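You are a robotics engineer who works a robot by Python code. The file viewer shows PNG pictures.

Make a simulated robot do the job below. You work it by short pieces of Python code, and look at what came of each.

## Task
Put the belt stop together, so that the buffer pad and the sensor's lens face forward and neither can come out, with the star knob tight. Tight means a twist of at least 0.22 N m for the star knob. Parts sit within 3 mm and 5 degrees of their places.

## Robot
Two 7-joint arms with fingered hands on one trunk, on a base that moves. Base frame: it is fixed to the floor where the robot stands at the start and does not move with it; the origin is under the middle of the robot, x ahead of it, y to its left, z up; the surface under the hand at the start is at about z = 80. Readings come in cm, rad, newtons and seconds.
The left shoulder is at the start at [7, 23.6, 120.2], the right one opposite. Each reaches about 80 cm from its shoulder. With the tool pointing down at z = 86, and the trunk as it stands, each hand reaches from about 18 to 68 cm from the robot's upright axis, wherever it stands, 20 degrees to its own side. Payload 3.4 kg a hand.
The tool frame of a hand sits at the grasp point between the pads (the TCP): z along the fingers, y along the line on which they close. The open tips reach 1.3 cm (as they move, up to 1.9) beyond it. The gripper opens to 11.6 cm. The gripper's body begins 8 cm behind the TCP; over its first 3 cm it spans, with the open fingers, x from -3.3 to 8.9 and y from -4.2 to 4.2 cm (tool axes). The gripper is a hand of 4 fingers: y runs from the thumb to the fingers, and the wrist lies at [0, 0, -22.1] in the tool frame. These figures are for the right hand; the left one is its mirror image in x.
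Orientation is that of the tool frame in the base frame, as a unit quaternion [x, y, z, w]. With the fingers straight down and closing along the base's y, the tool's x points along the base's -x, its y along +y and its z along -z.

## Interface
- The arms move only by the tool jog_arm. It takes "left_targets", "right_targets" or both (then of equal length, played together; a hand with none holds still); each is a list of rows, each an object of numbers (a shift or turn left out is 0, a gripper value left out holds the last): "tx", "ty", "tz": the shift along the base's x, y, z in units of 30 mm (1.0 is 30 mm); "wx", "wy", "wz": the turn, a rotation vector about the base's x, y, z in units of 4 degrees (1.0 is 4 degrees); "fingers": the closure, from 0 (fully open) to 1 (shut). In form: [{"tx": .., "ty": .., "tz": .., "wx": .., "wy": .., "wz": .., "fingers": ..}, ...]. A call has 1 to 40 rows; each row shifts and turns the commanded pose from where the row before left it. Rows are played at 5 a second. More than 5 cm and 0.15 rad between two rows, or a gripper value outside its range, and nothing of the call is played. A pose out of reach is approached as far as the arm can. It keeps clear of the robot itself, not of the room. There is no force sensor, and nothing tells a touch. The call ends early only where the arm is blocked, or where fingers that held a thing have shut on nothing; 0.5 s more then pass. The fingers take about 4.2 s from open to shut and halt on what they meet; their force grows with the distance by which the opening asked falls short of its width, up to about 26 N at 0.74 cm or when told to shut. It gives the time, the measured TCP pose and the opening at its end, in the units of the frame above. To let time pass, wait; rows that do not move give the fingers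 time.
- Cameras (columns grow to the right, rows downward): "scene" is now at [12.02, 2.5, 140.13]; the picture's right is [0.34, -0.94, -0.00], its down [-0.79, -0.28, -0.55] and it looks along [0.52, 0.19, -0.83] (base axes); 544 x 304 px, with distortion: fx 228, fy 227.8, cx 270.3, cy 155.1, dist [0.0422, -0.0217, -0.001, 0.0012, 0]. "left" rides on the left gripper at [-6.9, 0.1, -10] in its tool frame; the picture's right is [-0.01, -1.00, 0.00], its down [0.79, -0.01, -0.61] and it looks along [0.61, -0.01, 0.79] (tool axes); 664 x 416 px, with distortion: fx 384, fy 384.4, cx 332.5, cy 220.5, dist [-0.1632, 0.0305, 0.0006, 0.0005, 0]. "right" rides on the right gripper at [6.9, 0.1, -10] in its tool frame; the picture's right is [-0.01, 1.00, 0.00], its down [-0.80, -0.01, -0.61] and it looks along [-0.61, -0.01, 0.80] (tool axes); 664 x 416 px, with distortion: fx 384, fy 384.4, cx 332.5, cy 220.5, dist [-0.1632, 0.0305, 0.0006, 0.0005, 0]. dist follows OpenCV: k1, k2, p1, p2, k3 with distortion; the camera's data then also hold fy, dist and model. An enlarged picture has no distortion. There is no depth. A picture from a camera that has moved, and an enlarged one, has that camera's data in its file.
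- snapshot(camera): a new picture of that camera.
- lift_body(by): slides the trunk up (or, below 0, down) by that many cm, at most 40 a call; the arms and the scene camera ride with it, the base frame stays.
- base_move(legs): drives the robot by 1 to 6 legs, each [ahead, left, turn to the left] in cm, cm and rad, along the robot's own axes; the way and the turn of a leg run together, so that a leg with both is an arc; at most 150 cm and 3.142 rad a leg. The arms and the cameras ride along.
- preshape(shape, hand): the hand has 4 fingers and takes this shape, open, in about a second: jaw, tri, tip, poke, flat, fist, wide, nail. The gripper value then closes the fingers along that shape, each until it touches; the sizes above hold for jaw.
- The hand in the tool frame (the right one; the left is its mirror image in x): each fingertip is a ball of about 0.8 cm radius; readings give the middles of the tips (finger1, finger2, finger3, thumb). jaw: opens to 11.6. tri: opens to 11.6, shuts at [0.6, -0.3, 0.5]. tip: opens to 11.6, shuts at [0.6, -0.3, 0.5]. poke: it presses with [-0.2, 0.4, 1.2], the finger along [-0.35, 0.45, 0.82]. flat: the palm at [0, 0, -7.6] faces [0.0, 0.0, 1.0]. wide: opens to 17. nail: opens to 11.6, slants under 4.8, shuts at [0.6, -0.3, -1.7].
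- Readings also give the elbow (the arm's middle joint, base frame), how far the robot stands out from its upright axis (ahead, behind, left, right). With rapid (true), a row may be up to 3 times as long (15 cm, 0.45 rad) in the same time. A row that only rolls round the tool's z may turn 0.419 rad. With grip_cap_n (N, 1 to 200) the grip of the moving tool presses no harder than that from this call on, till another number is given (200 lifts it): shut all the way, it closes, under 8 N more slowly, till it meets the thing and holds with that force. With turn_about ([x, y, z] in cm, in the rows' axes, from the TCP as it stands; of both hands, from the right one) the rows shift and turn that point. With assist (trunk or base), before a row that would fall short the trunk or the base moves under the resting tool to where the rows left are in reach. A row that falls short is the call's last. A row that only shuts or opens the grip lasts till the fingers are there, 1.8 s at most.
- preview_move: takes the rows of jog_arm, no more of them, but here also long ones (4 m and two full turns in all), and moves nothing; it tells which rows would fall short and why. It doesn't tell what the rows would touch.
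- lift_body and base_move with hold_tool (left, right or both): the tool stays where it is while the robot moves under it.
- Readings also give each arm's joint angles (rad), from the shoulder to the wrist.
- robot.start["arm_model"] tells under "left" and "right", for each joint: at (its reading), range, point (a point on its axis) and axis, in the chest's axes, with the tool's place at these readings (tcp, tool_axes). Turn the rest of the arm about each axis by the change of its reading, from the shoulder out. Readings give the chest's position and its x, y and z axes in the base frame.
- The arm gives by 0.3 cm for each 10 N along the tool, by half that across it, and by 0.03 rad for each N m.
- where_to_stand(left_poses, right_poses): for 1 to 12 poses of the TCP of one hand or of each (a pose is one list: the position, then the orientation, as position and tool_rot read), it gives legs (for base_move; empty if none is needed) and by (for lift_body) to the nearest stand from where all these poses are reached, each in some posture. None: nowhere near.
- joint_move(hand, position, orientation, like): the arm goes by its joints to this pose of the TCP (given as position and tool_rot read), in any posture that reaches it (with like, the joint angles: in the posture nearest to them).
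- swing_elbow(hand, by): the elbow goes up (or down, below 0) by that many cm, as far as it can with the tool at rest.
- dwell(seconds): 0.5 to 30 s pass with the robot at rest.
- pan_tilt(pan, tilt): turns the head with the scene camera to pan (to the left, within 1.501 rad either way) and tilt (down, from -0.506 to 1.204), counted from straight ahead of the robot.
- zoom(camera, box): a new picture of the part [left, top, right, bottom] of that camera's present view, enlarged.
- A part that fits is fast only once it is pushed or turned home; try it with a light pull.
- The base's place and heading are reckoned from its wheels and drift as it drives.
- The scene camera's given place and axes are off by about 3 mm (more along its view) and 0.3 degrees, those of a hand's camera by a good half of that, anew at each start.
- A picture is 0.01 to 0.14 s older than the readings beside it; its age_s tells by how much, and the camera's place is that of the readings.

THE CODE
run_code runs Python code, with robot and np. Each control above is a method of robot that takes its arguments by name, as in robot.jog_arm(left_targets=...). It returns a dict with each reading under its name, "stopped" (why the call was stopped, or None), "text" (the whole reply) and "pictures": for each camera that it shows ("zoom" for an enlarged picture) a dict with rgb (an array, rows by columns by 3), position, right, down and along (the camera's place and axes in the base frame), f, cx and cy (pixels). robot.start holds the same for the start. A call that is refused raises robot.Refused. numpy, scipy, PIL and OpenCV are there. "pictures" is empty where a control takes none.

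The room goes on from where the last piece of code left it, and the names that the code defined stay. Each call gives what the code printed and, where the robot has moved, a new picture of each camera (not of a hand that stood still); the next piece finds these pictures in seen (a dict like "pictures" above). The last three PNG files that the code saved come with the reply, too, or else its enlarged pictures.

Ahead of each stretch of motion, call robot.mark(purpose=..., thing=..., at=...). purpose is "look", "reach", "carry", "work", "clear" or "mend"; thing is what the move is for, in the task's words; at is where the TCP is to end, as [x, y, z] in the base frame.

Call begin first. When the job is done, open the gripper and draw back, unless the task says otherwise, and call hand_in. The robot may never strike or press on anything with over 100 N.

Request:
begin()

```text
The code runs in /workdir/runs/start0.
t: 0.0
left_position: [33.71, 23.65, 116.03]
left_tool_rot: [0.0, 1.0, 0.0, -0.001]
left_grip_width: 11.59
left_shape: jaw
left_fingertips: [[-1.95, 6.56, 0.48], [1.89, 6.6, 0.58], [1.91, -6.66, 0.53], [-1.97, -6.65, 0.47]]
left_joint angles: [-0.119, 2.213, 0.611, 2.176, -0.806, 1.527, -0.738]
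left_elbow: [11.19, 44.24, 137.44]
right_position: [56.27, -6.62, 104.95]
right_tool_rot: [-0.001, 1.0, 0.0, 0.0]
right_grip_width: 11.58
right_shape: jaw
right_fingertips: [[1.91, 6.68, 0.49], [-1.83, 6.6, 0.41], [-1.88, -6.59, 0.49], [1.87, -6.69, 0.46]]
right_joint angles: [1.457, 0.194, -1.115, 1.103, -1.881, 1.899, 2.402]
right_elbow: [34.52, -26.33, 118.36]
trunk travel left (down, up): [-70.9, 23.1]
robot x, y, heading: [0.37, 0.27, 0.001]
stands out: [61.2, 26.3, 52.3, 33.9]
chest position: [0.32, 0.06, 120.21]
chest axes: [[1.0, 0.0, -0.0026], [0.0, 1.0, -0.0008], [0.0026, 0.0008, 1.0]]
head pan, tilt: [0.344, 0.984]
at 0 s; pictures: scene, right, left
```

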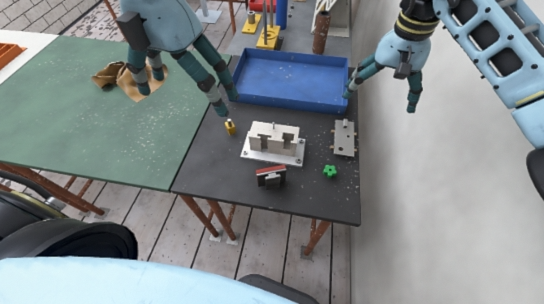

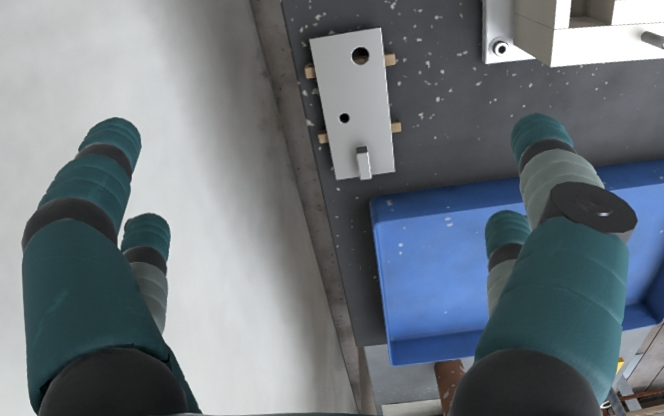

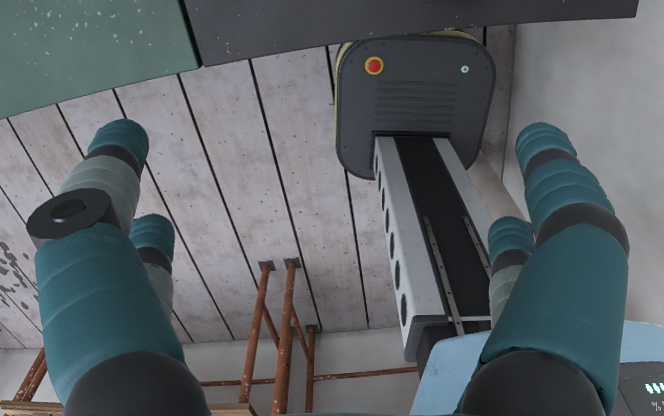

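```python
import cv2
from PIL import Image
print(robot.start.keys())
for k,v in robot.start['pictures'].items():
    print(k,{a:b for a,b in v.items() if a!='rgb'})
print(robot.start['arm_model'])
z=robot.zoom(camera='scene',box=[210,100,370,200])
print(z['text'])
print({a:b for a,b in z['pictures']['zoom'].items() if a!='rgb'}, z['pictures']['zoom']['rgb'].shape)
z2=robot.zoom(camera='scene',box=[235,115,315,195])
z3=robot.zoom(camera='right',box=[290,0,664,220])
```

```text
dict_keys(['stopped', 'text', 't', 'left_position', 'left_tool_rot', 'left_grip_width', 'left_shape', 'left_fingertips', 'left_joint angles', 'left_elbow', 'right_position', 'right_tool_rot', 'right_grip_width', 'right_shape', 'right_fingertips', 'right_joint angles', 'right_elbow', 'trunk travel left (down, up)', 'robot x, y, heading', 'stands out', 'chest position', 'chest axes', 'head pan, tilt', 'pictures', 'arm_model'])
scene {'position': array([ 12.02,   2.5 , 140.13]), 'right': array([ 3.375e-01, -9.413e-01, -1.000e-04]), 'down': array([-0.7853, -0.2815, -0.5514]), 'along': array([ 0.5191,  0.1862, -0.8342]), 'f': 228.0, 'cx': 270.3, 'cy': 155.1, 'fy': 227.8, 'dist': array([ 0.0422, -0.0217, -0.001 ,  0.0012,  0.    ]), 'model': 'radial', 'age_s': 0.017}
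right {'position': array([ 49.23,  -6.58, 115.2 ]), 'right': array([ 0.0093,  1.    , -0.0027]), 'down': array([ 0.7959, -0.0058,  0.6054]), 'along': array([ 0.6054, -0.0076, -0.7959]), 'f': 384.0, 'cx': 332.5, 'cy': 220.5, 'fy': 384.4, 'dist': array([-0.1632,  0.0305,  0.0006,  0.0005,  0.    ]), 'model': 'radial', 'age_s': 0.02}
left {'position': array([ 40.61,  23.69, 125.79]), 'right': array([ 8.5e-03, -1.0e+00, -3.0e-04]), 'down': array([-0.7944, -0.0069,  0.6074]), 'along': array([-0.6073, -0.005 , -0.7944]), 'f': 384.0, 'cx': 332.5, 'cy': 220.5, 'fy': 384.4, 'dist': array([-0.1632,  0.0305,  0.0006,  0.0005,  0.    ]), 'model': 'radial', 'age_s': 0.018}
{'left': {'at': [-0.11921, 2.21255, 0.61104, 2.1759, -0.80564, 1.52664, -0.7388], 'range': [[-1.15192, 2.96706], [-0.40143, 2.56563], [-2.56563, 2.56563], [0.03491, 2.51327], [-2.86234, 2.86234], [-2.00713, 2.00713], [-3.00197, 3.00197]], 'point': [[6.68, 16.82, 0.04], [6.68, 23.51, 0.05], [7.25, 30.08, 4.93], [11.07, 44.42, 17.36], [19.19, 38.58, 18.95], [33.09, 23.34, 18.09], [33.11, 23.35, 12.59]], 'axis': [[0.0, -1.0, -0.0008], [0.9932, 0.0001, -0.1163], [-0.0696, -0.8005, -0.5953], [0.4936, 0.4909, -0.7179], [-0.6734, 0.7381, 0.0418], [0.7389, 0.6738, 0.0039], [-0.0045, -0.0008, 1.0]], 'slides': [False, False, False, False, False, False, False], 'tcp': [33.19, 23.36, -4.06], 'tool_axes': [[-1.0, -0.0005, -0.0045], [-0.0005, 1.0, 0.0008], [0.0045, 0.0008, -1.0]]}, 'right': {'at': [1.45752, 0.19303, -1.11527, 1.10235, -1.88129, 1.89839, 2.40245], 'range': [[-1.15192, 2.96706], [-0.40143, 2.56563], [-2.56563, 2.56563], [0.03491, 2.51327], [-2.86234, 2.86234], [-2.00713, 2.00713], [-3.00197, 3.00197]], 'point': [[6.68, -17.02, 0.01], [6.68, -23.71, 0.01], [14.69, -25.28, -0.88], [33.99, -26.43, -1.76], [42.38, -21.26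, 0.58], [55.52, -6.83, 7.28], [55.54, -6.83, 1.78]], 'axis': [[0.0, -1.0, -0.0008], [-0.1104, 0.0008, -0.9939], [0.9754, -0.1917, -0.1085], [0.0152, -0.4325, 0.9015], [0.6365, 0.6995, 0.3249], [-0.7389, 0.6738, -0.0032], [0.0046, 0.0003, -1.0]], 'slides': [False, False, False, False, False, False, False], 'tcp': [55.62, -6.82, -14.86], 'tool_axes': [[-1.0, 0.0001, -0.0046], [0.0001, 1.0, 0.0003], [0.0046, 0.0003, -1.0]]}}
3.08 times; it has an f, cx and cy of its own
{'position': array([ 12.02,   2.5 , 140.13]), 'right': array([ 3.375e-01, -9.413e-01, -1.000e-04]), 'down': array([-0.7853, -0.2815, -0.5514]), 'along': array([ 0.5191,  0.1862, -0.8342]), 'f': 701.5, 'cx': 212.4, 'cy': 168.9, 'age_s': 0.017} (307, 544, 3)
at 0 s; pictures: 002_zoom.png, 003_zoom.png, 004_zoom.png
```

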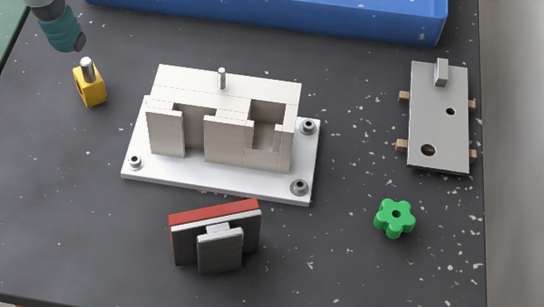

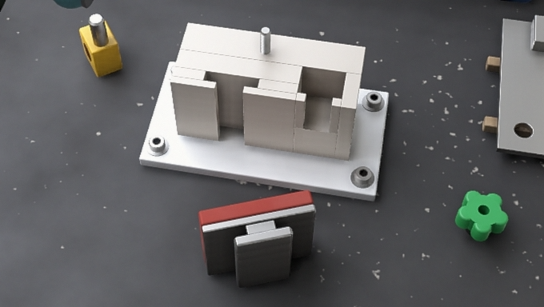

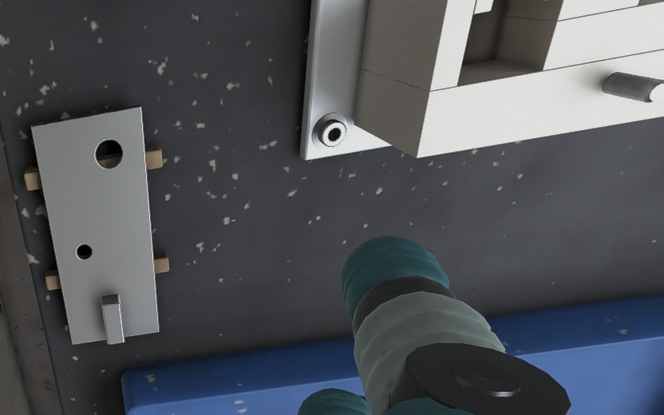

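```python
def save(p,name,scale=1):
    im=Image.fromarray(p['rgb'] if isinstance(p,dict) else p)
    if scale!=1: im=im.resize((int(im.width*scale),int(im.height*scale)),Image.BICUBIC)
    im.save(name)
def Z(cam,box):
    return robot.zoom(camera=cam,box=box)['pictures']['zoom']
zb=Z('scene',[230,115,320,166]); 
zs=Z('scene',[208,113,253,139]);
zp=Z('scene',[245,160,298,190]);
for p in (zb,zs,zp): print(p['f'],p['cx'],p['cy'],p['rgb'].shape)
save(zb,'a.png',2);save(zs,'b.png',2);save(zp,'c.png',2)
```

```text
1374.1 243.9 241.3 (307, 544, 3)
2688.4 740.3 496.0 (307, 544, 3)
2333.3 259.9 -50.6 (307, 544, 3)
at 0 s; pictures: a.png, b.png, c.png
```

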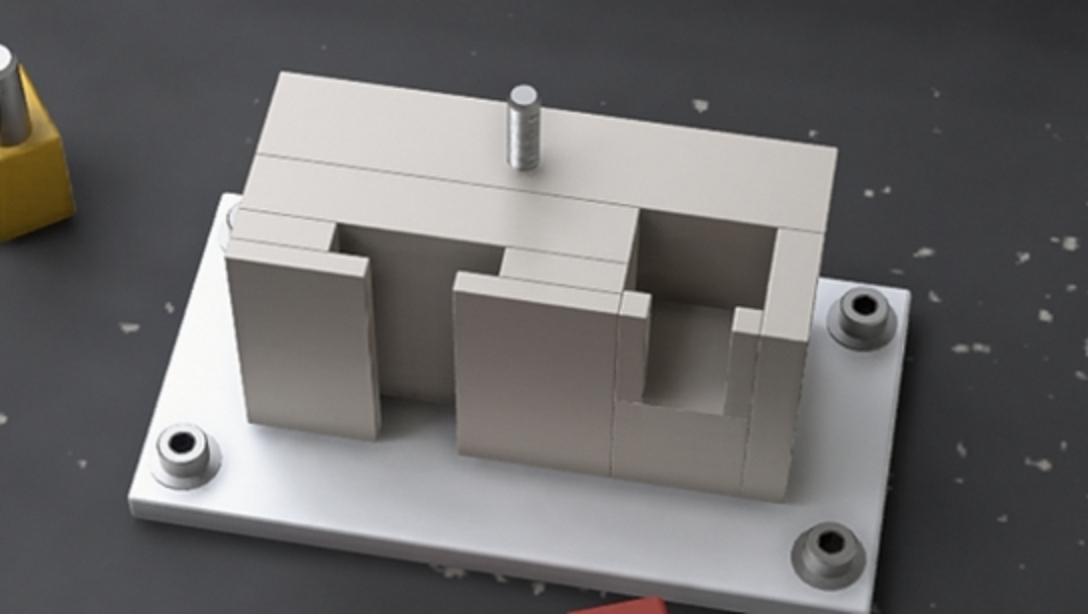

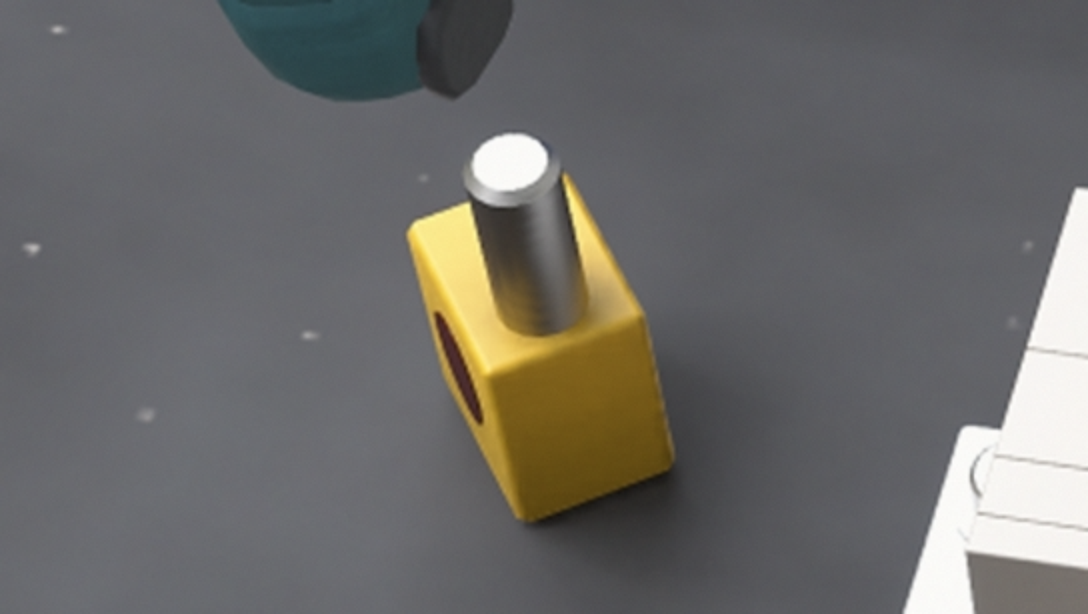

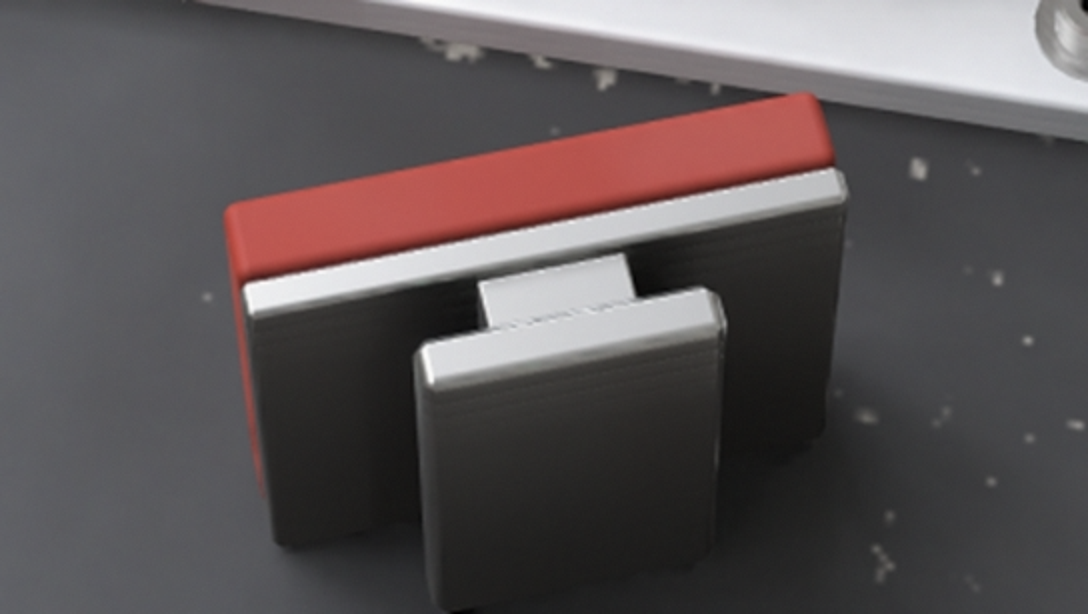

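```python
zk=Z('scene',[308,158,353,184]);
zc=Z('scene',[308,115,383,160]);
zc2=Z('right',[290,20,430,190]);
for p in (zk,zc,zc2): print(p['f'],p['cx'],p['cy'],p['rgb'].shape)
save(zk,'a.png',2);save(zc,'b.png',2);save(zc2,'c.png',2)
```

```text
2696.7 -436.7 -34.6 (307, 544, 3)
1559.8 -237.9 273.3 (307, 544, 3)
874.8 265.1 484.4 (415, 664, 3)
at 0 s; pictures: a.png, b.png, c.png
```

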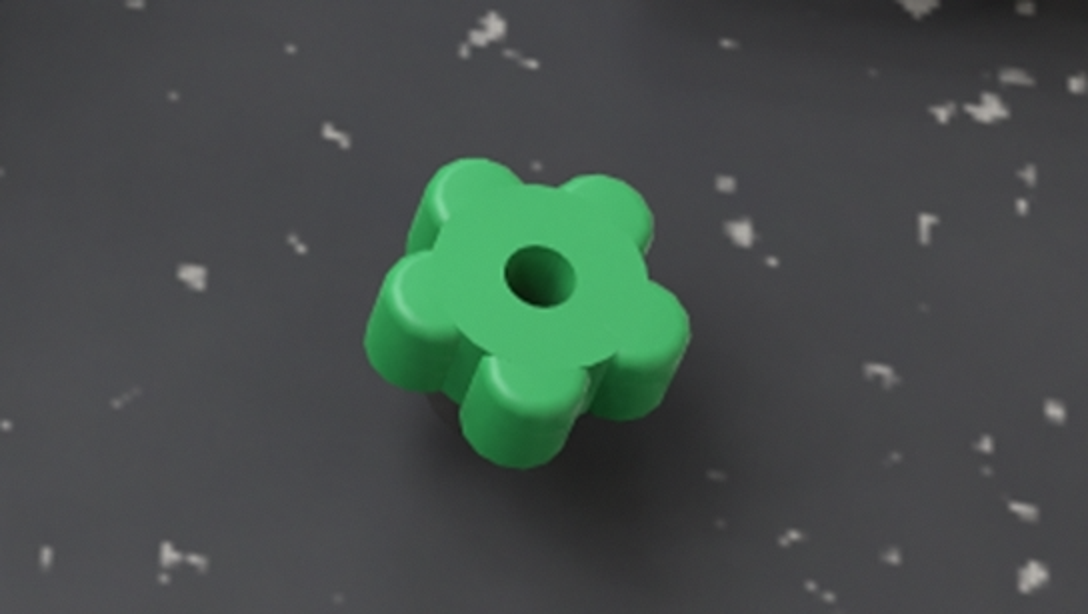

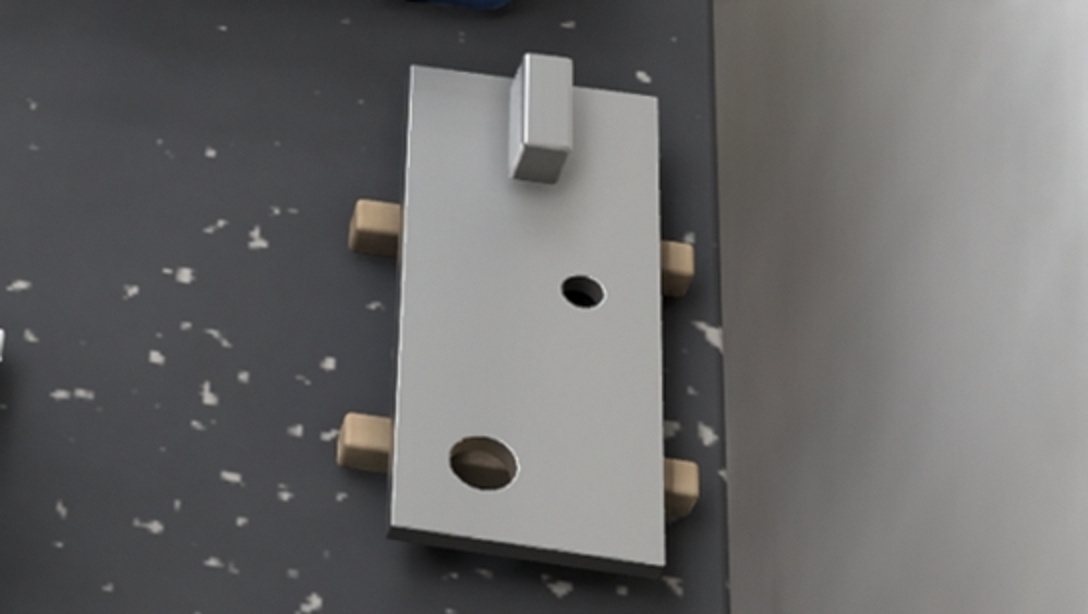

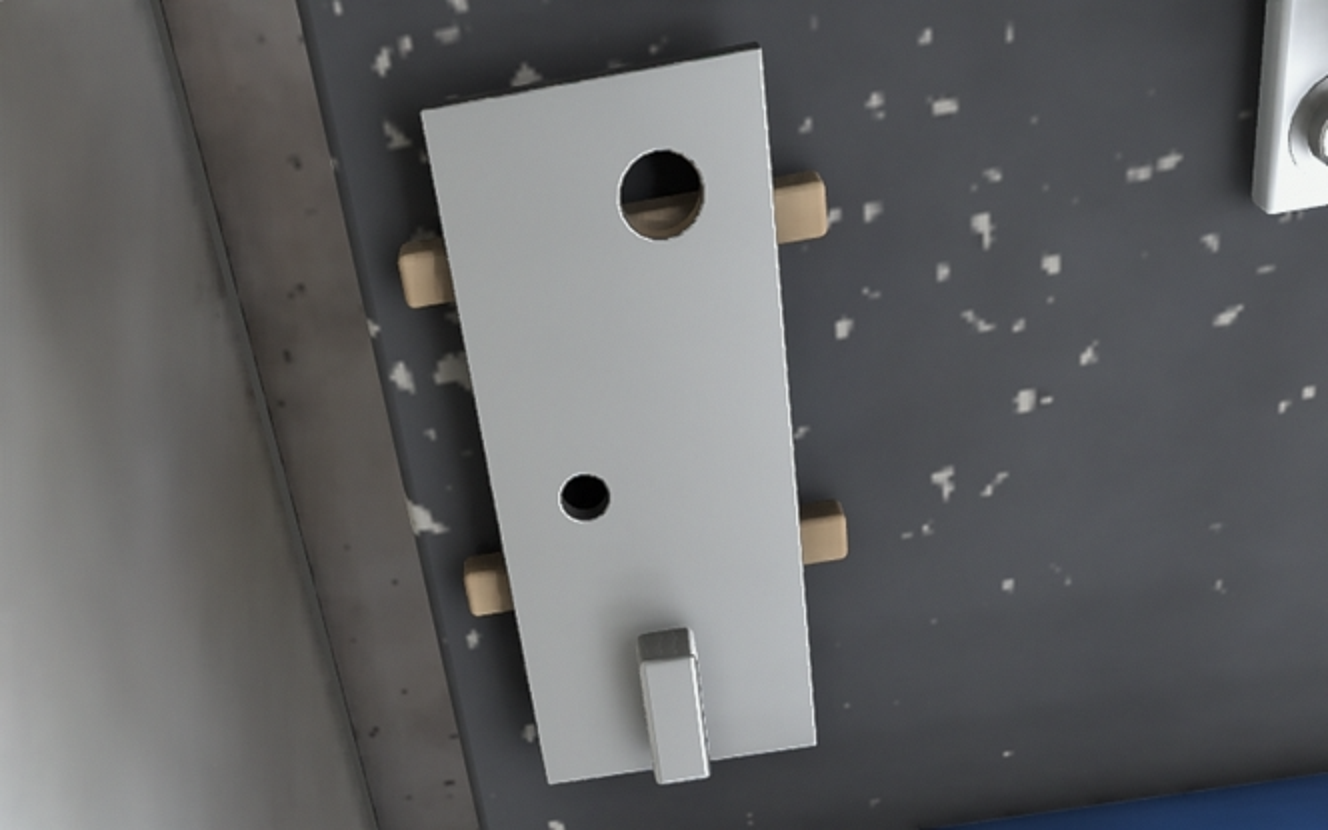

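```python
np.set_printoptions(precision=2,suppress=True)
from scipy.spatial.transform import Rotation as Rot
def ray(p,uv,s=1):
    u=(uv[0]+0.5)/s-0.5; v=(uv[1]+0.5)/s-0.5
    if 'dist' in p and p.get('dist') is not None:
        K=np.array([[p['f'],0,p['cx']],[0,p.get('fy',p['f']),p['cy']],[0,0,1.]])
        x,y=cv2.undistortPointsIter(np.array([[[u,v]]],float),K,np.array(p['dist'],float),None,None,(3,100,1e-9))[0,0]
    else:
        x=(u-p['cx'])/p['f']; y=(v-p['cy'])/p['f']
    d=np.array(p['along'])+x*np.array(p['right'])+y*np.array(p['down'])
    return np.array(p['position'],float),d/np.linalg.norm(d)
def onz(p,uv,z,s=1):
    o,d=ray(p,uv,s); return o+d*(z-o[2])/d[2]
def tri(*rays):
    A=np.zeros((3,3));b=np.zeros(3)
    for o,d in rays:
        M=np.eye(3)-np.outer(d,d);A+=M;b+=M@o
    P=np.linalg.solve(A,b)
    return P,[round(float(np.linalg.norm(np.cross(P-o,d))),3) for o,d in rays]
def proj(p,P,s=1):
    P=np.atleast_2d(np.array(P,float))-p['position']
    c=np.stack([P@p['right'],P@p['down'],P@p['along']],1)
    if 'dist' in p and p.get('dist') is not None:
        K=np.array([[p['f'],0,p['cx']],[0,p.get('fy',p['f']),p['cy']],[0,0,1.]])
        uv=cv2.projectPoints(c,np.zeros(3),np.zeros(3),K,np.array(p['dist'],float))[0][:,0]
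    else:
        uv=np.stack([c[:,0]/c[:,2]*p['f']+p['cx'],c[:,1]/c[:,2]*p['f']+p['cy']],1)
    return (uv+0.5)*s-0.5
for n,a,b in [('far-left',(412,66),(816,744)),('far-right',(657,98),(549,783)),('near-right',(664,565),(422,111)),('near-left',(391,525),(761,48)),('small',(583.5,291.5),(584,497)),('big',(484,463),(661,194)),('tabFL',(526,54),(710,776)),('tabFR',(572,59),(657,783)),('tabNL',(523,144),(696,656)),('tabNR',(570,149),(641,661))]:
    print(n,*tri(ray(zc,a,2),ray(zc2,b,2)))
zr=Z('right',[470,0,664,110])
print(zr['f'])
save(zr,'a.png',2)
```

```text
far-left [68.01 -0.6  82.94] [0.247, 0.247]
far-right [68.48 -6.28 83.54] [0.189, 0.189]
near-right [55.58 -8.47 82.91] [0.092, 0.092]
near-left [54.76 -2.72 82.64] [0.161, 0.161]
small [62.35 -5.61 83.15] [0.165, 0.165]
big [56.98 -4.33 82.85] [0.15, 0.15]
tabFL [67.8  -2.99 84.51] [0.218, 0.218]
tabFR [67.88 -4.06 84.64] [0.235, 0.235]
tabNL [65.14 -3.41 84.36] [0.192, 0.192]
tabNR [65.12 -4.47 84.61] [0.218, 0.218]
968.9
at 0 s; pictures: a.png
```

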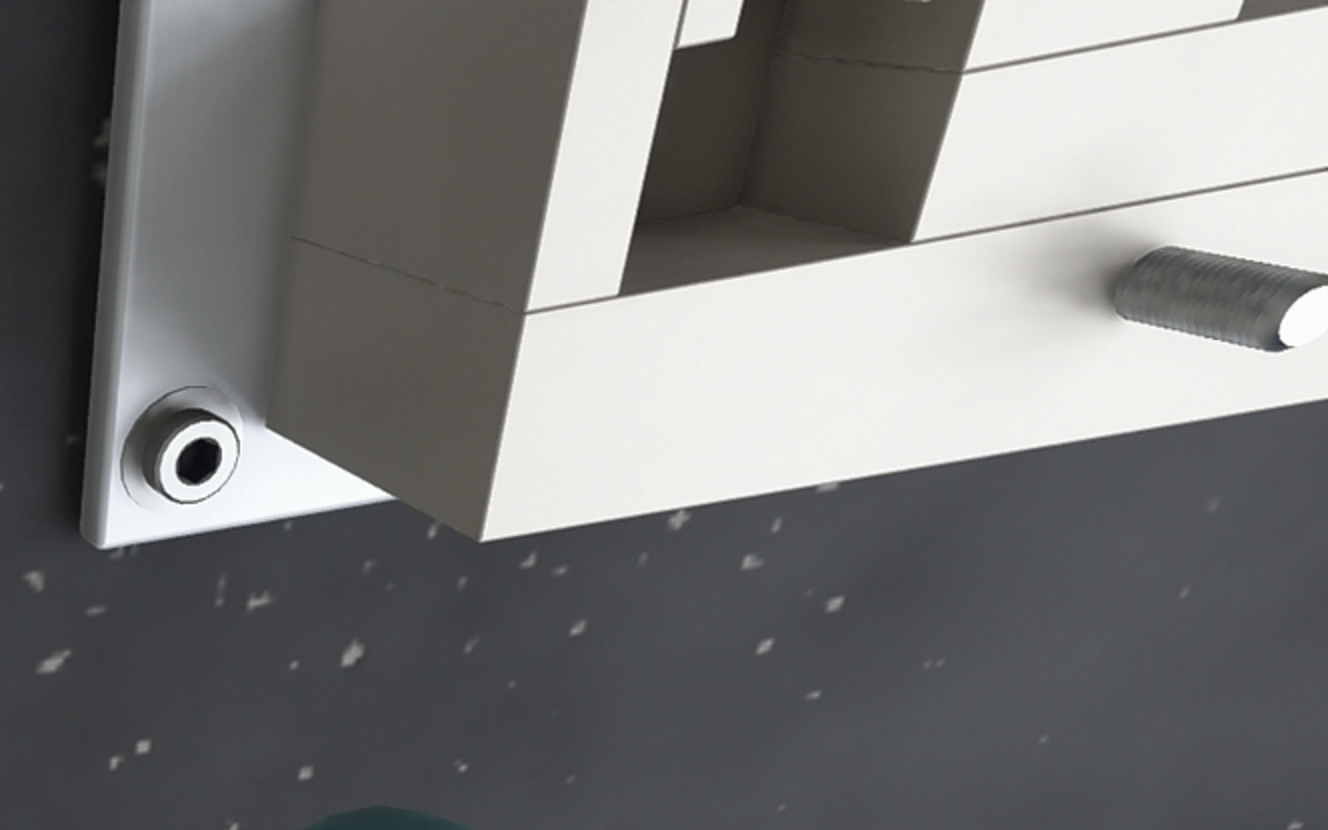

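```python
for n,a,b in [('backR',(837,148),(482,541)),('seamR',(823,233),(526,313)),('pockBR',(778,228),(619,295)),('pockBL',(638,208),(913,242)),('bolt',(863,305),(199,460)),('plateBR',(910,290),(103,547)),('studtop',(524,95),(1310,316)),('pockLseam',(627,262),(963,72)),('TbackR',(505,247),(1237,20)),('floorBL',(636,300),(740,207))]:
    print(n,*tri(ray(zb,a,2),ray(zr,b,2)))
S0=robot.start['pictures']['scene']
save(S0,'a.png',2.5)
zw=Z('scene',[160,40,400,240]);save(zw,'b.png',2)
```

```text
backR [56.03  9.11 88.53] [0.252, 0.252]
seamR [53.39  8.7  88.51] [0.25, 0.25]
pockBR [53.21  9.77 88.46] [0.242, 0.242]
pockBL [52.71 13.14 88.38] [0.255, 0.255]
bolt [56.28  7.78 82.49] [0.259, 0.259]
plateBR [57.69  6.82 81.87] [0.229, 0.229]
studtop [53.2  16.27 90.7 ] [0.267, 0.267]
pockLseam [51.01 12.85 88.43] [0.269, 0.269]
TbackR [50.55 15.78 88.31] [0.256, 0.256]
floorBL [52.66 13.04 84.94] [0.185, 0.185]
at 0 s; pictures: a.png, b.png
```

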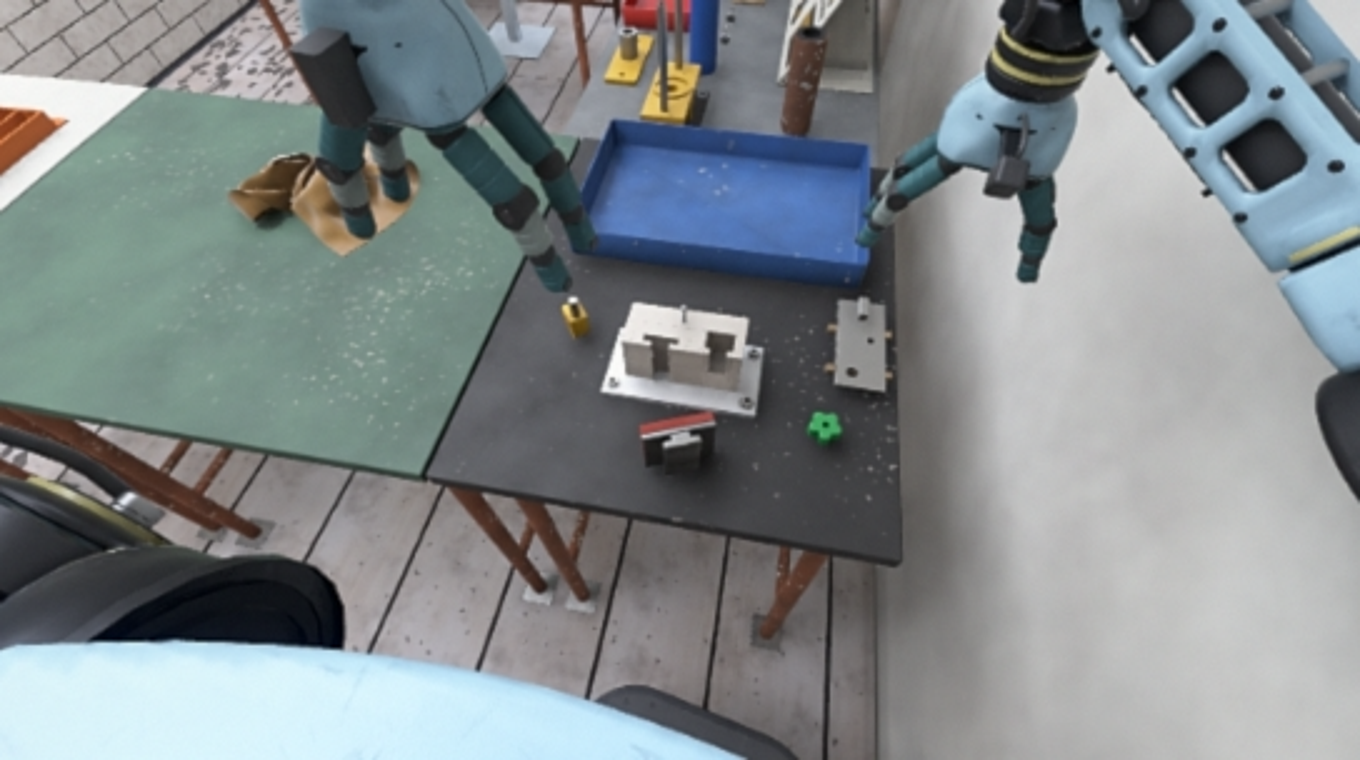

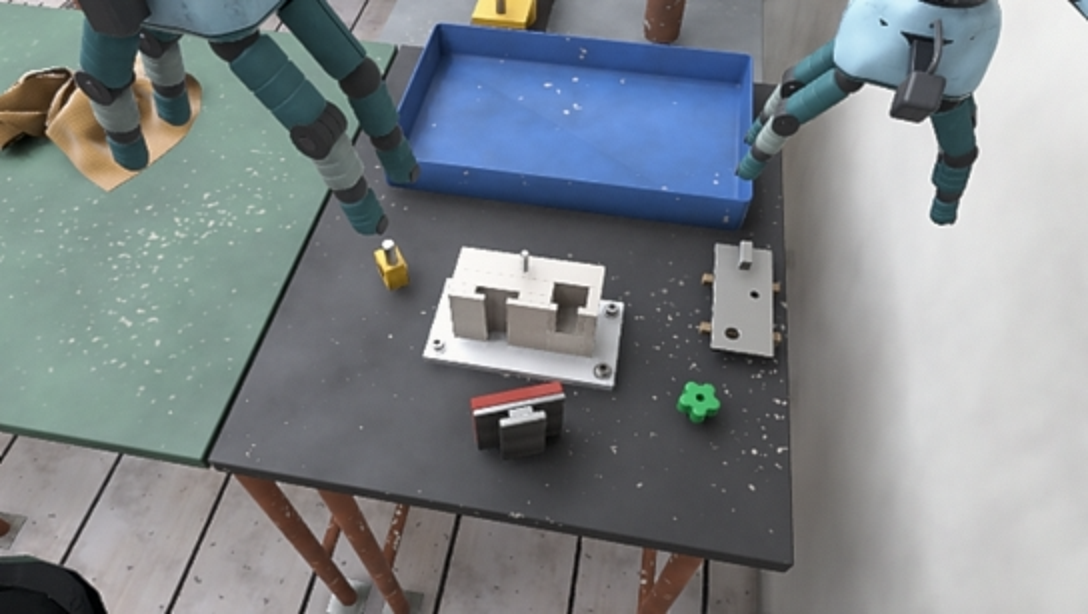

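```python
zt=88.4
pts={'BL':(281,71),'BR':(837,148),'FL':(226,254),'FR':(807,341),'seamL':(257,153),'seamR':(823,233),'pockBL':(638,208),'pockBR':(778,228),'pockFL':(622,290),'pockFR':(762,310),'winLb':(651,294),'winLf':(646,317),'winRb':(736,308),'winRf':(731,332),
'TbL':(338,222),'TbR':(505,247),'TfL':(328,251),'TfR':(499,277),'neckLb':(369,258),'neckLf':(364,276),'neckRb':(458,271),'neckRf':(454,290)}
P={k:onz(zb,v,zt,2) for k,v in pts.items()}
e=P['BL']-P['BR'];e/=np.linalg.norm(e); ang=np.arctan2(-e[0],e[1]);print('ang',np.degrees(ang))
e2=P['FL']-P['FR'];print(np.degrees(np.arctan2(-e2[0],e2[1])))
n=np.array([e[1],-e[0],0])
O=(P['FL']+P['FR'])/2
print(O)
for k,v in P.items(): print(k,v,'u',round((v-O)@n,2),'v',round((v-O)@e,2))
def vert(p,top,uv,s=1):
    o,d=ray(p,uv,s); Pq,r=tri((o,d),(top,np.array([0,0,1.])));return Pq[2],r
print('FL bottom',vert(zb,P['FL'],(247,421),2),'FR',vert(zb,P['FR'],(784,501),2),'win',vert(zb,P['winLf'],(643,403),2))
# pad
for zt2 in (86,86.5,87):
    a=onz(zp,(249,316),zt2,2); print(zt2,a,vert(zp,a,(274,545),2))
# sensor
for zt2 in (84,84.5):
    a=onz(zs,(489,375),zt2,2); print(zt2,a,vert(zs,a,(524,522),2))
```

```text
ang 9.356327333057347
9.068232180590229
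[49.37 15.27 88.4 ]
BL [54.11 23.11 88.4 ] u 5.95 v 6.97
BR [56.38  9.32 88.4 ] u 5.95 v -7.01
FL [48.27 22.16 88.4 ] u 0.04 v 6.97
FR [50.47  8.38 88.4 ] u -0.04 v -6.97
seamL [51.43 22.66 88.4 ] u 3.23 v 6.96
seamR [53.7   8.91 88.4 ] u 3.24 v -6.98
pockBL [52.93 13.33 88.4 ] u 3.2 v -2.49
pockBR [53.48  9.97 88.4 ] u 3.19 v -5.89
pockFL [50.43 12.92 88.4 ] u 0.67 v -2.49
pockFR [50.98  9.63 88.4 ] u 0.68 v -5.83
winLb [50.55 12.23 88.4 ] u 0.67 v -3.19
winLf [49.87 12.14 88.4 ] u -0.02 v -3.17
winRb [50.83 10.22 88.4 ] u 0.62 v -5.22
winRf [50.12 10.13 88.4 ] u -0.09 v -5.19
TbL [50.08 20.   88.4 ] u 1.47 v 4.55
TbR [50.72 15.96 88.4 ] u 1.44 v 0.46
TfL [49.18 19.9  88.4 ] u 0.56 v 4.6
TfR [49.82 15.79 88.4 ] u 0.53 v 0.44
neckLb [49.31 18.9  88.4 ] u 0.53 v 3.59
neckLf [48.76 18.81 88.4 ] u -0.02 v 3.6
neckRb [49.66 16.77 88.4 ] u 0.53 v 1.43
neckRf [49.09 16.66 88.4 ] u -0.05 v 1.42
FL bottom (np.float64(81.40997357027514), [0.006, 0.006]) FR (np.float64(81.57667981344508), [0.038, 0.038]) win (np.float64(84.90251656530616), [0.047, 0.047])
86 [38.33 15.72 86.  ] (np.float64(79.09861054094422), [0.012, 0.012])
86.5 [38.08 15.6  86.5 ] (np.float64(79.66235882709843), [0.012, 0.012])
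87 [37.84 15.48 87.  ] (np.float64(80.22610711325265), [0.012, 0.012])
84 [51.85 31.06 84.  ] (np.float64(80.81207315545684), [0.0, 0.0])
84.5 [51.5 30.8 84.5] (np.float64(81.34047086474372), [0.0, 0.0])
at 0 s; pictures: none, as the robot has not moved
```

```python
for uv in [(877,700),(877,600),(884,700),(884,600)]: print('wall',onz(S0,uv,0,2.5))
R0=robot.start['pictures']['right'];L0=robot.start['pictures']['left']
for uv in [(250,0),(300,200),(345,400)]: print('wall R',onz(R0,uv,0))
for uv in [(515,30),(510,150)]: print('wall L',onz(L0,uv,0))
ZT=80.6
for uv in [(426,478),(902,560),(895,170),(580,140)]: print('table',onz(S0,uv,ZT,2.5))
print('tablecorner',tri(ray(S0,(426,478),2.5),ray(L0,(203,65))), tri(ray(S0,(902,560),2.5),ray(L0,(636,17))))
for uv in [(390,186),(740,226)]: print('tray',onz(zw,uv,ZT,2))
zt2=87.35
pp={'redBL':(225,207),'redBR':(815,92),'stBL':(242,284),'stBR':(838,167),'stFL':(248,318),'stFR':(848,200),'nBL':(478,282),'nBR':(624,254),'nFL':(489,328),'nFR':(635,299),'TBL':(417,345),'TBR':(714,286),'TFL':(428,392),'TFR':(726,332)}
PP={k:onz(zp,v,zt2,2) for k,v in pp.items()}
e=PP['stFL']-PP['stFR'];e/=np.linalg.norm(e); print('pad ang',np.degrees(np.arctan2(-e[0],e[1])));n=np.array([e[1],-e[0],0]);O=(PP['stFL']+PP['stFR'])/2;print(O)
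for k,v in PP.items(): print(k,v,'u',round((v-O)@n,2),'v',round((v-O)@e,2))
zt3=83.85
ss={'A':(406,226),'B':(488,377),'C':(645,316),'D':(566,172)}
SS={k:onz(zs,v,zt3,2) for k,v in ss.items()}
print(SS,np.linalg.norm(SS['A']-SS['B']),np.linalg.norm(SS['C']-SS['B']),np.linalg.norm(SS['C']-SS['D']))
c=(SS['A']+SS['C'])/2;print(c,'stub base',onz(zs,(543,296),zt3,2))
sb=onz(zs,(543,296),zt3,2);print(vert(zs,sb,(511,163),2))
for z in (82.5,83,83.5): print('knob',onz(zk,(540,276),z,2),onz(zk,(690,335),z,2))
```

```text
wall [ 38.25 -33.66   0.  ]
wall [ 58.97 -30.62   0.  ]
wall [ 38.77 -35.06   0.  ]
wall [ 59.53 -32.15   0.  ]
wall R [ 60.53 -29.7    0.  ]
wall R [127.43 -19.39   0.  ]
wall R [276.34  -1.25   0.  ]
wall L [ 21.13 -34.42   0.  ]
wall L [-21.68 -43.39   0.  ]
table [28.12 38.29 80.6 ]
table [ 36.86 -13.39  80.6 ]
table [101.92  -3.53  80.6 ]
table [92.16 49.08 80.6 ]
tablecorner (array([28.53, 39.29, 79.03]), [0.054, 0.054]) (array([ 36.95, -13.38,  79.72]), [0.331, 0.331])
tray [66.56 38.11 80.6 ]
tray [74.2  -2.54 80.6 ]
pad ang 32.35702008473374
[39.76 12.04 87.35]
redBL [39.06 16.27 87.35] u 1.67 v 3.96
redBR [43.31  9.59 87.35] u 1.68 v -3.96
stBL [38.07 15.65 87.35] u 0.5 v 3.95
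stBR [42.32  8.96 87.35] u 0.51 v -3.97
stFL [37.64 15.39 87.35] u 0.0 v 3.97
stFR [41.89  8.69 87.35] u 0.0 v -3.97
nBL [39.13 12.8  87.35] u -0.13 v 0.98
nBR [40.15 11.17 87.35] u -0.14 v -0.94
nFL [38.55 12.44 87.35] u -0.82 v 0.99
nFR [39.57 10.82 87.35] u -0.82 v -0.93
TBL [38.01 13.22 87.35] u -0.85 v 1.94
TBR [40.09  9.93 87.35] u -0.85 v -1.96
TFL [37.42 12.86 87.35] u -1.54 v 1.94
TFR [39.51  9.57 87.35] u -1.53 v -1.95
{'A': array([54.  , 33.38, 83.85]), 'B': array([51.92, 31.13, 83.85]), 'C': array([53.63, 29.58, 83.85]), 'D': array([55.65, 31.72, 83.85])} 3.0585624190570306 2.3080659854588936 2.9440517907013555
[53.81 31.48 83.85] stub base [53.48 31.05 83.85]
(np.float64(86.54286957268094), [0.017, 0.017])
knob [48.96 -2.7  82.5 ] [48.76 -4.59 82.5 ]
knob [48.64 -2.65 83.  ] [48.44 -4.52 83.  ]
knob [48.32 -2.61 83.5 ] [48.12 -4.46 83.5 ]
at 0 s; pictures: none, as the robot has not moved
```

```python
for uv in [(538,595),(582,608),(768,635)]: print('leg',onz(S0,uv,0,2.5))
for z in (10,20,30):
    print(z,[onz(L0,uv,z) for uv in [(415,30),(337,70),(500,70),(345,170),(485,150)]])
print([onz(S0,uv,20,2.5) for uv in [(620,688),(660,686),(760,720),(795,755)]])
a=Z('scene',[110,0,260,125]);save(a,'a.png',2)
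b=Z('scene',[330,10,450,125]);save(b,'b.png',2)
c=Z('right',[440,90,664,290]);save(c,'c.png',1.5)
zfl,zfr=a,b
```

```text
leg [32.95 44.86  0.  ]
leg [33.76 33.81  0.  ]
leg [42.79 -8.56  0.  ]
10 [array([20.73,  0.  , 10.  ]), array([ 8.53, 22.11, 10.  ]), array([ 10.46, -27.76,  10.  ]), array([-25.9 ,  18.83,  10.  ]), array([-17.08, -28.98,  10.  ])]
20 [array([22.45,  2.05, 20.  ]), array([11.3 , 22.25, 20.  ]), array([ 13.06, -23.31,  20.  ]), array([-20.16,  19.25,  20.  ]), array([-12.1 , -24.43,  20.  ])]
30 [array([24.16,  4.09, 30.  ]), array([14.07, 22.38, 30.  ]), array([ 15.67, -18.87,  30.  ]), array([-14.42,  19.67,  30.  ]), array([ -7.12, -19.88,  30.  ])]
[array([20.19, 16.66, 20.  ]), array([23.  ,  9.76, 20.  ]), array([24.08, -9.17, 20.  ]), array([ 21.07, -16.28,  20.  ])]
at 0 s; pictures: a.png, b.png, c.png
```

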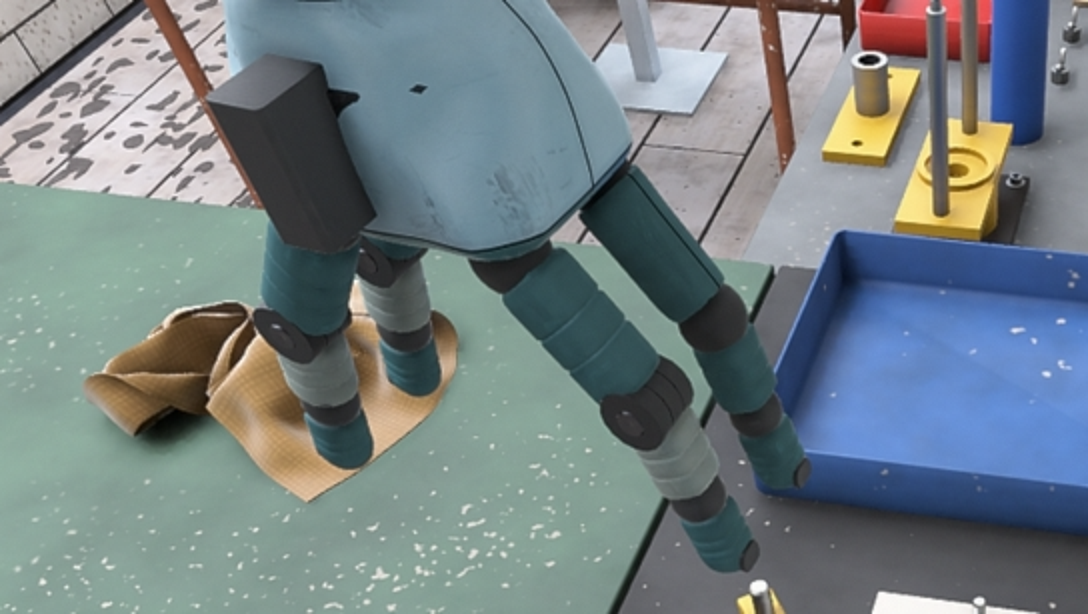

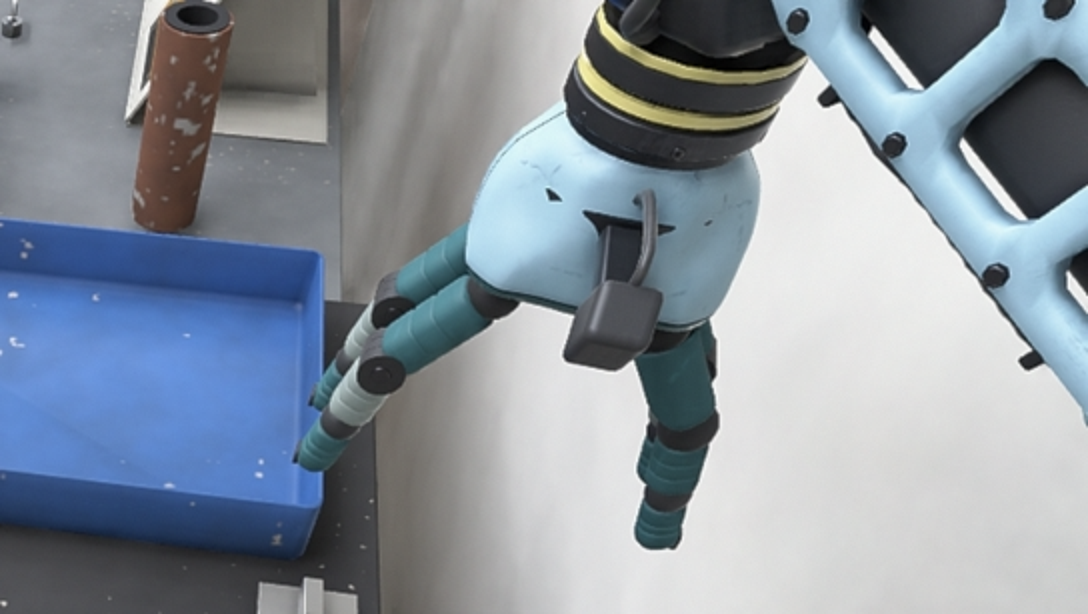

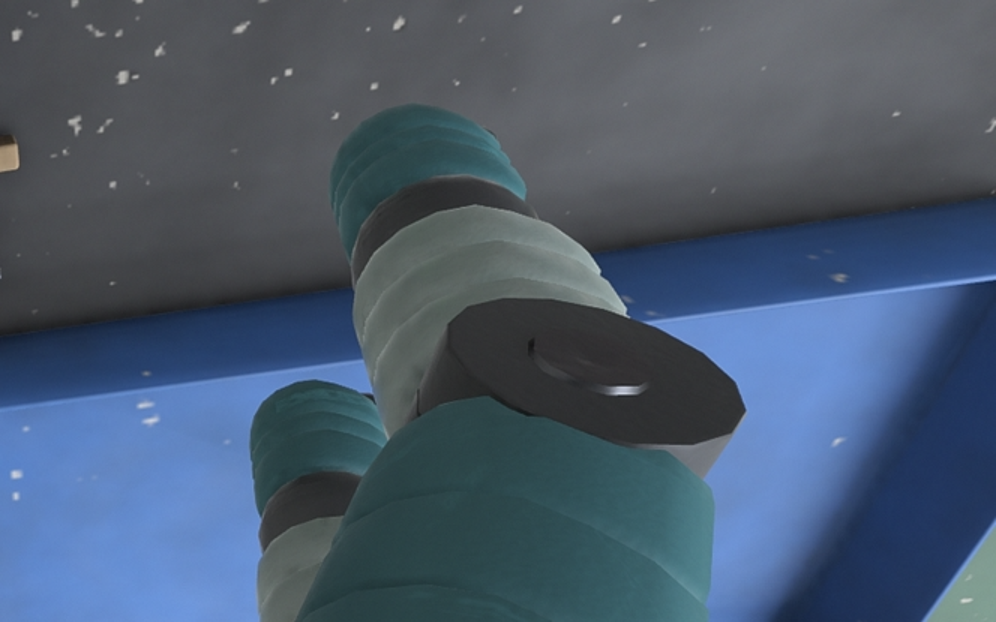

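```python
RD=Rot.from_quat([0,1,0,0])
def Q(psi): return (Rot.from_euler('z',psi,degrees=True)*RD).as_quat().round(5).tolist()
Lp=[[39.8,12,87.2]+Q(-57.6),[39.8,12,97]+Q(20),[49,17.7,97]+Q(99.2),[49,17.7,89.7]+Q(99.2),[53.5,31,86]+Q(47),[52,11,90]+Q(99.2)]
Rp=[[61.7,-4.5,82.3]+Q(9.3),[52.3,15.7,94]+Q(99.2),[52.3,15.7,89]+Q(99.2),[48.6,-2.6,83]+Q(99),[53.2,16.3,94]+Q(180),[53.2,16.3,91]+Q(0)]
print(robot.where_to_stand(left_poses=Lp,right_poses=Rp)['text'])
print(robot.where_to_stand(left_poses=Lp+Rp)['text'])
AM=robot.start['arm_model']
def fk(side,q,chest_p=np.zeros(3),chest_R=np.eye(3)):
    m=AM[side]; R=np.eye(3);t=np.zeros(3);pts=[]
    for i in range(7):
        a=np.array(m['axis'][i]);a/=np.linalg.norm(a);p=np.array(m['point'][i])
        pts.append(chest_p+chest_R@(R@p+t))
        Ri=Rot.from_rotvec(a*(q[i]-m['at'][i])).as_matrix()
        t=R@(p-Ri@p)+t;R=R@Ri
    return chest_p+chest_R@(R@np.array(m['tcp'])+t),chest_R@R@np.array(m['tool_axes']).T,pts
s=robot.start
print(fk('left',s['left_joint angles'],np.array(s['chest position']),np.array(s['chest axes']).T)[:2])
# fingertips in the scene picture
def tips_w(r,side):
    return np.array(r[side+'_position'])+Rot.from_quat(r[side+'_tool_rot']).apply(np.array(r[side+'_fingertips']))
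def big(p,s): return np.array(Image.fromarray(p['rgb']).resize((int(p['rgb'].shape[1]*s),int(p['rgb'].shape[0]*s)),Image.BICUBIC))
def draw_balls(p,Ps,r,s,name):
    im=big(p,s)
    for Pt in Ps:
        d=Pt-p['position'];d/=np.linalg.norm(d);a=np.cross(d,[0,0,1]);a/=np.linalg.norm(a);b=np.cross(d,a)
        th=np.linspace(0,2*np.pi,40);uv=proj(p,Pt+r*(np.outer(np.cos(th),a)+np.outer(np.sin(th),b)),s)
        cv2.polylines(im,[(uv*16).astype(np.int32)],True,(255,0,0),1,cv2.LINE_AA,4)
    Image.fromarray(im).save(name)
draw_balls(zfl,tips_w(s,'left'),0.8,2,'a.png');draw_balls(zfr,tips_w(s,'right'),0.8,2,'b.png');draw_balls(L0,tips_w(s,'left'),0.8,2,'c.png')
```

```text
legs: [[15.0, 7.5, 0.0]]
by: 0.0
legs: [[7.5, -7.5, 0.0]]
by: -20.0
(array([ 33.5 ,  23.43, 116.05]), array([[-1., -0.,  0.],
       [-0.,  1.,  0.],
       [-0.,  0., -1.]]))
at 0 s; pictures: scene, a.png, b.png, c.png
```

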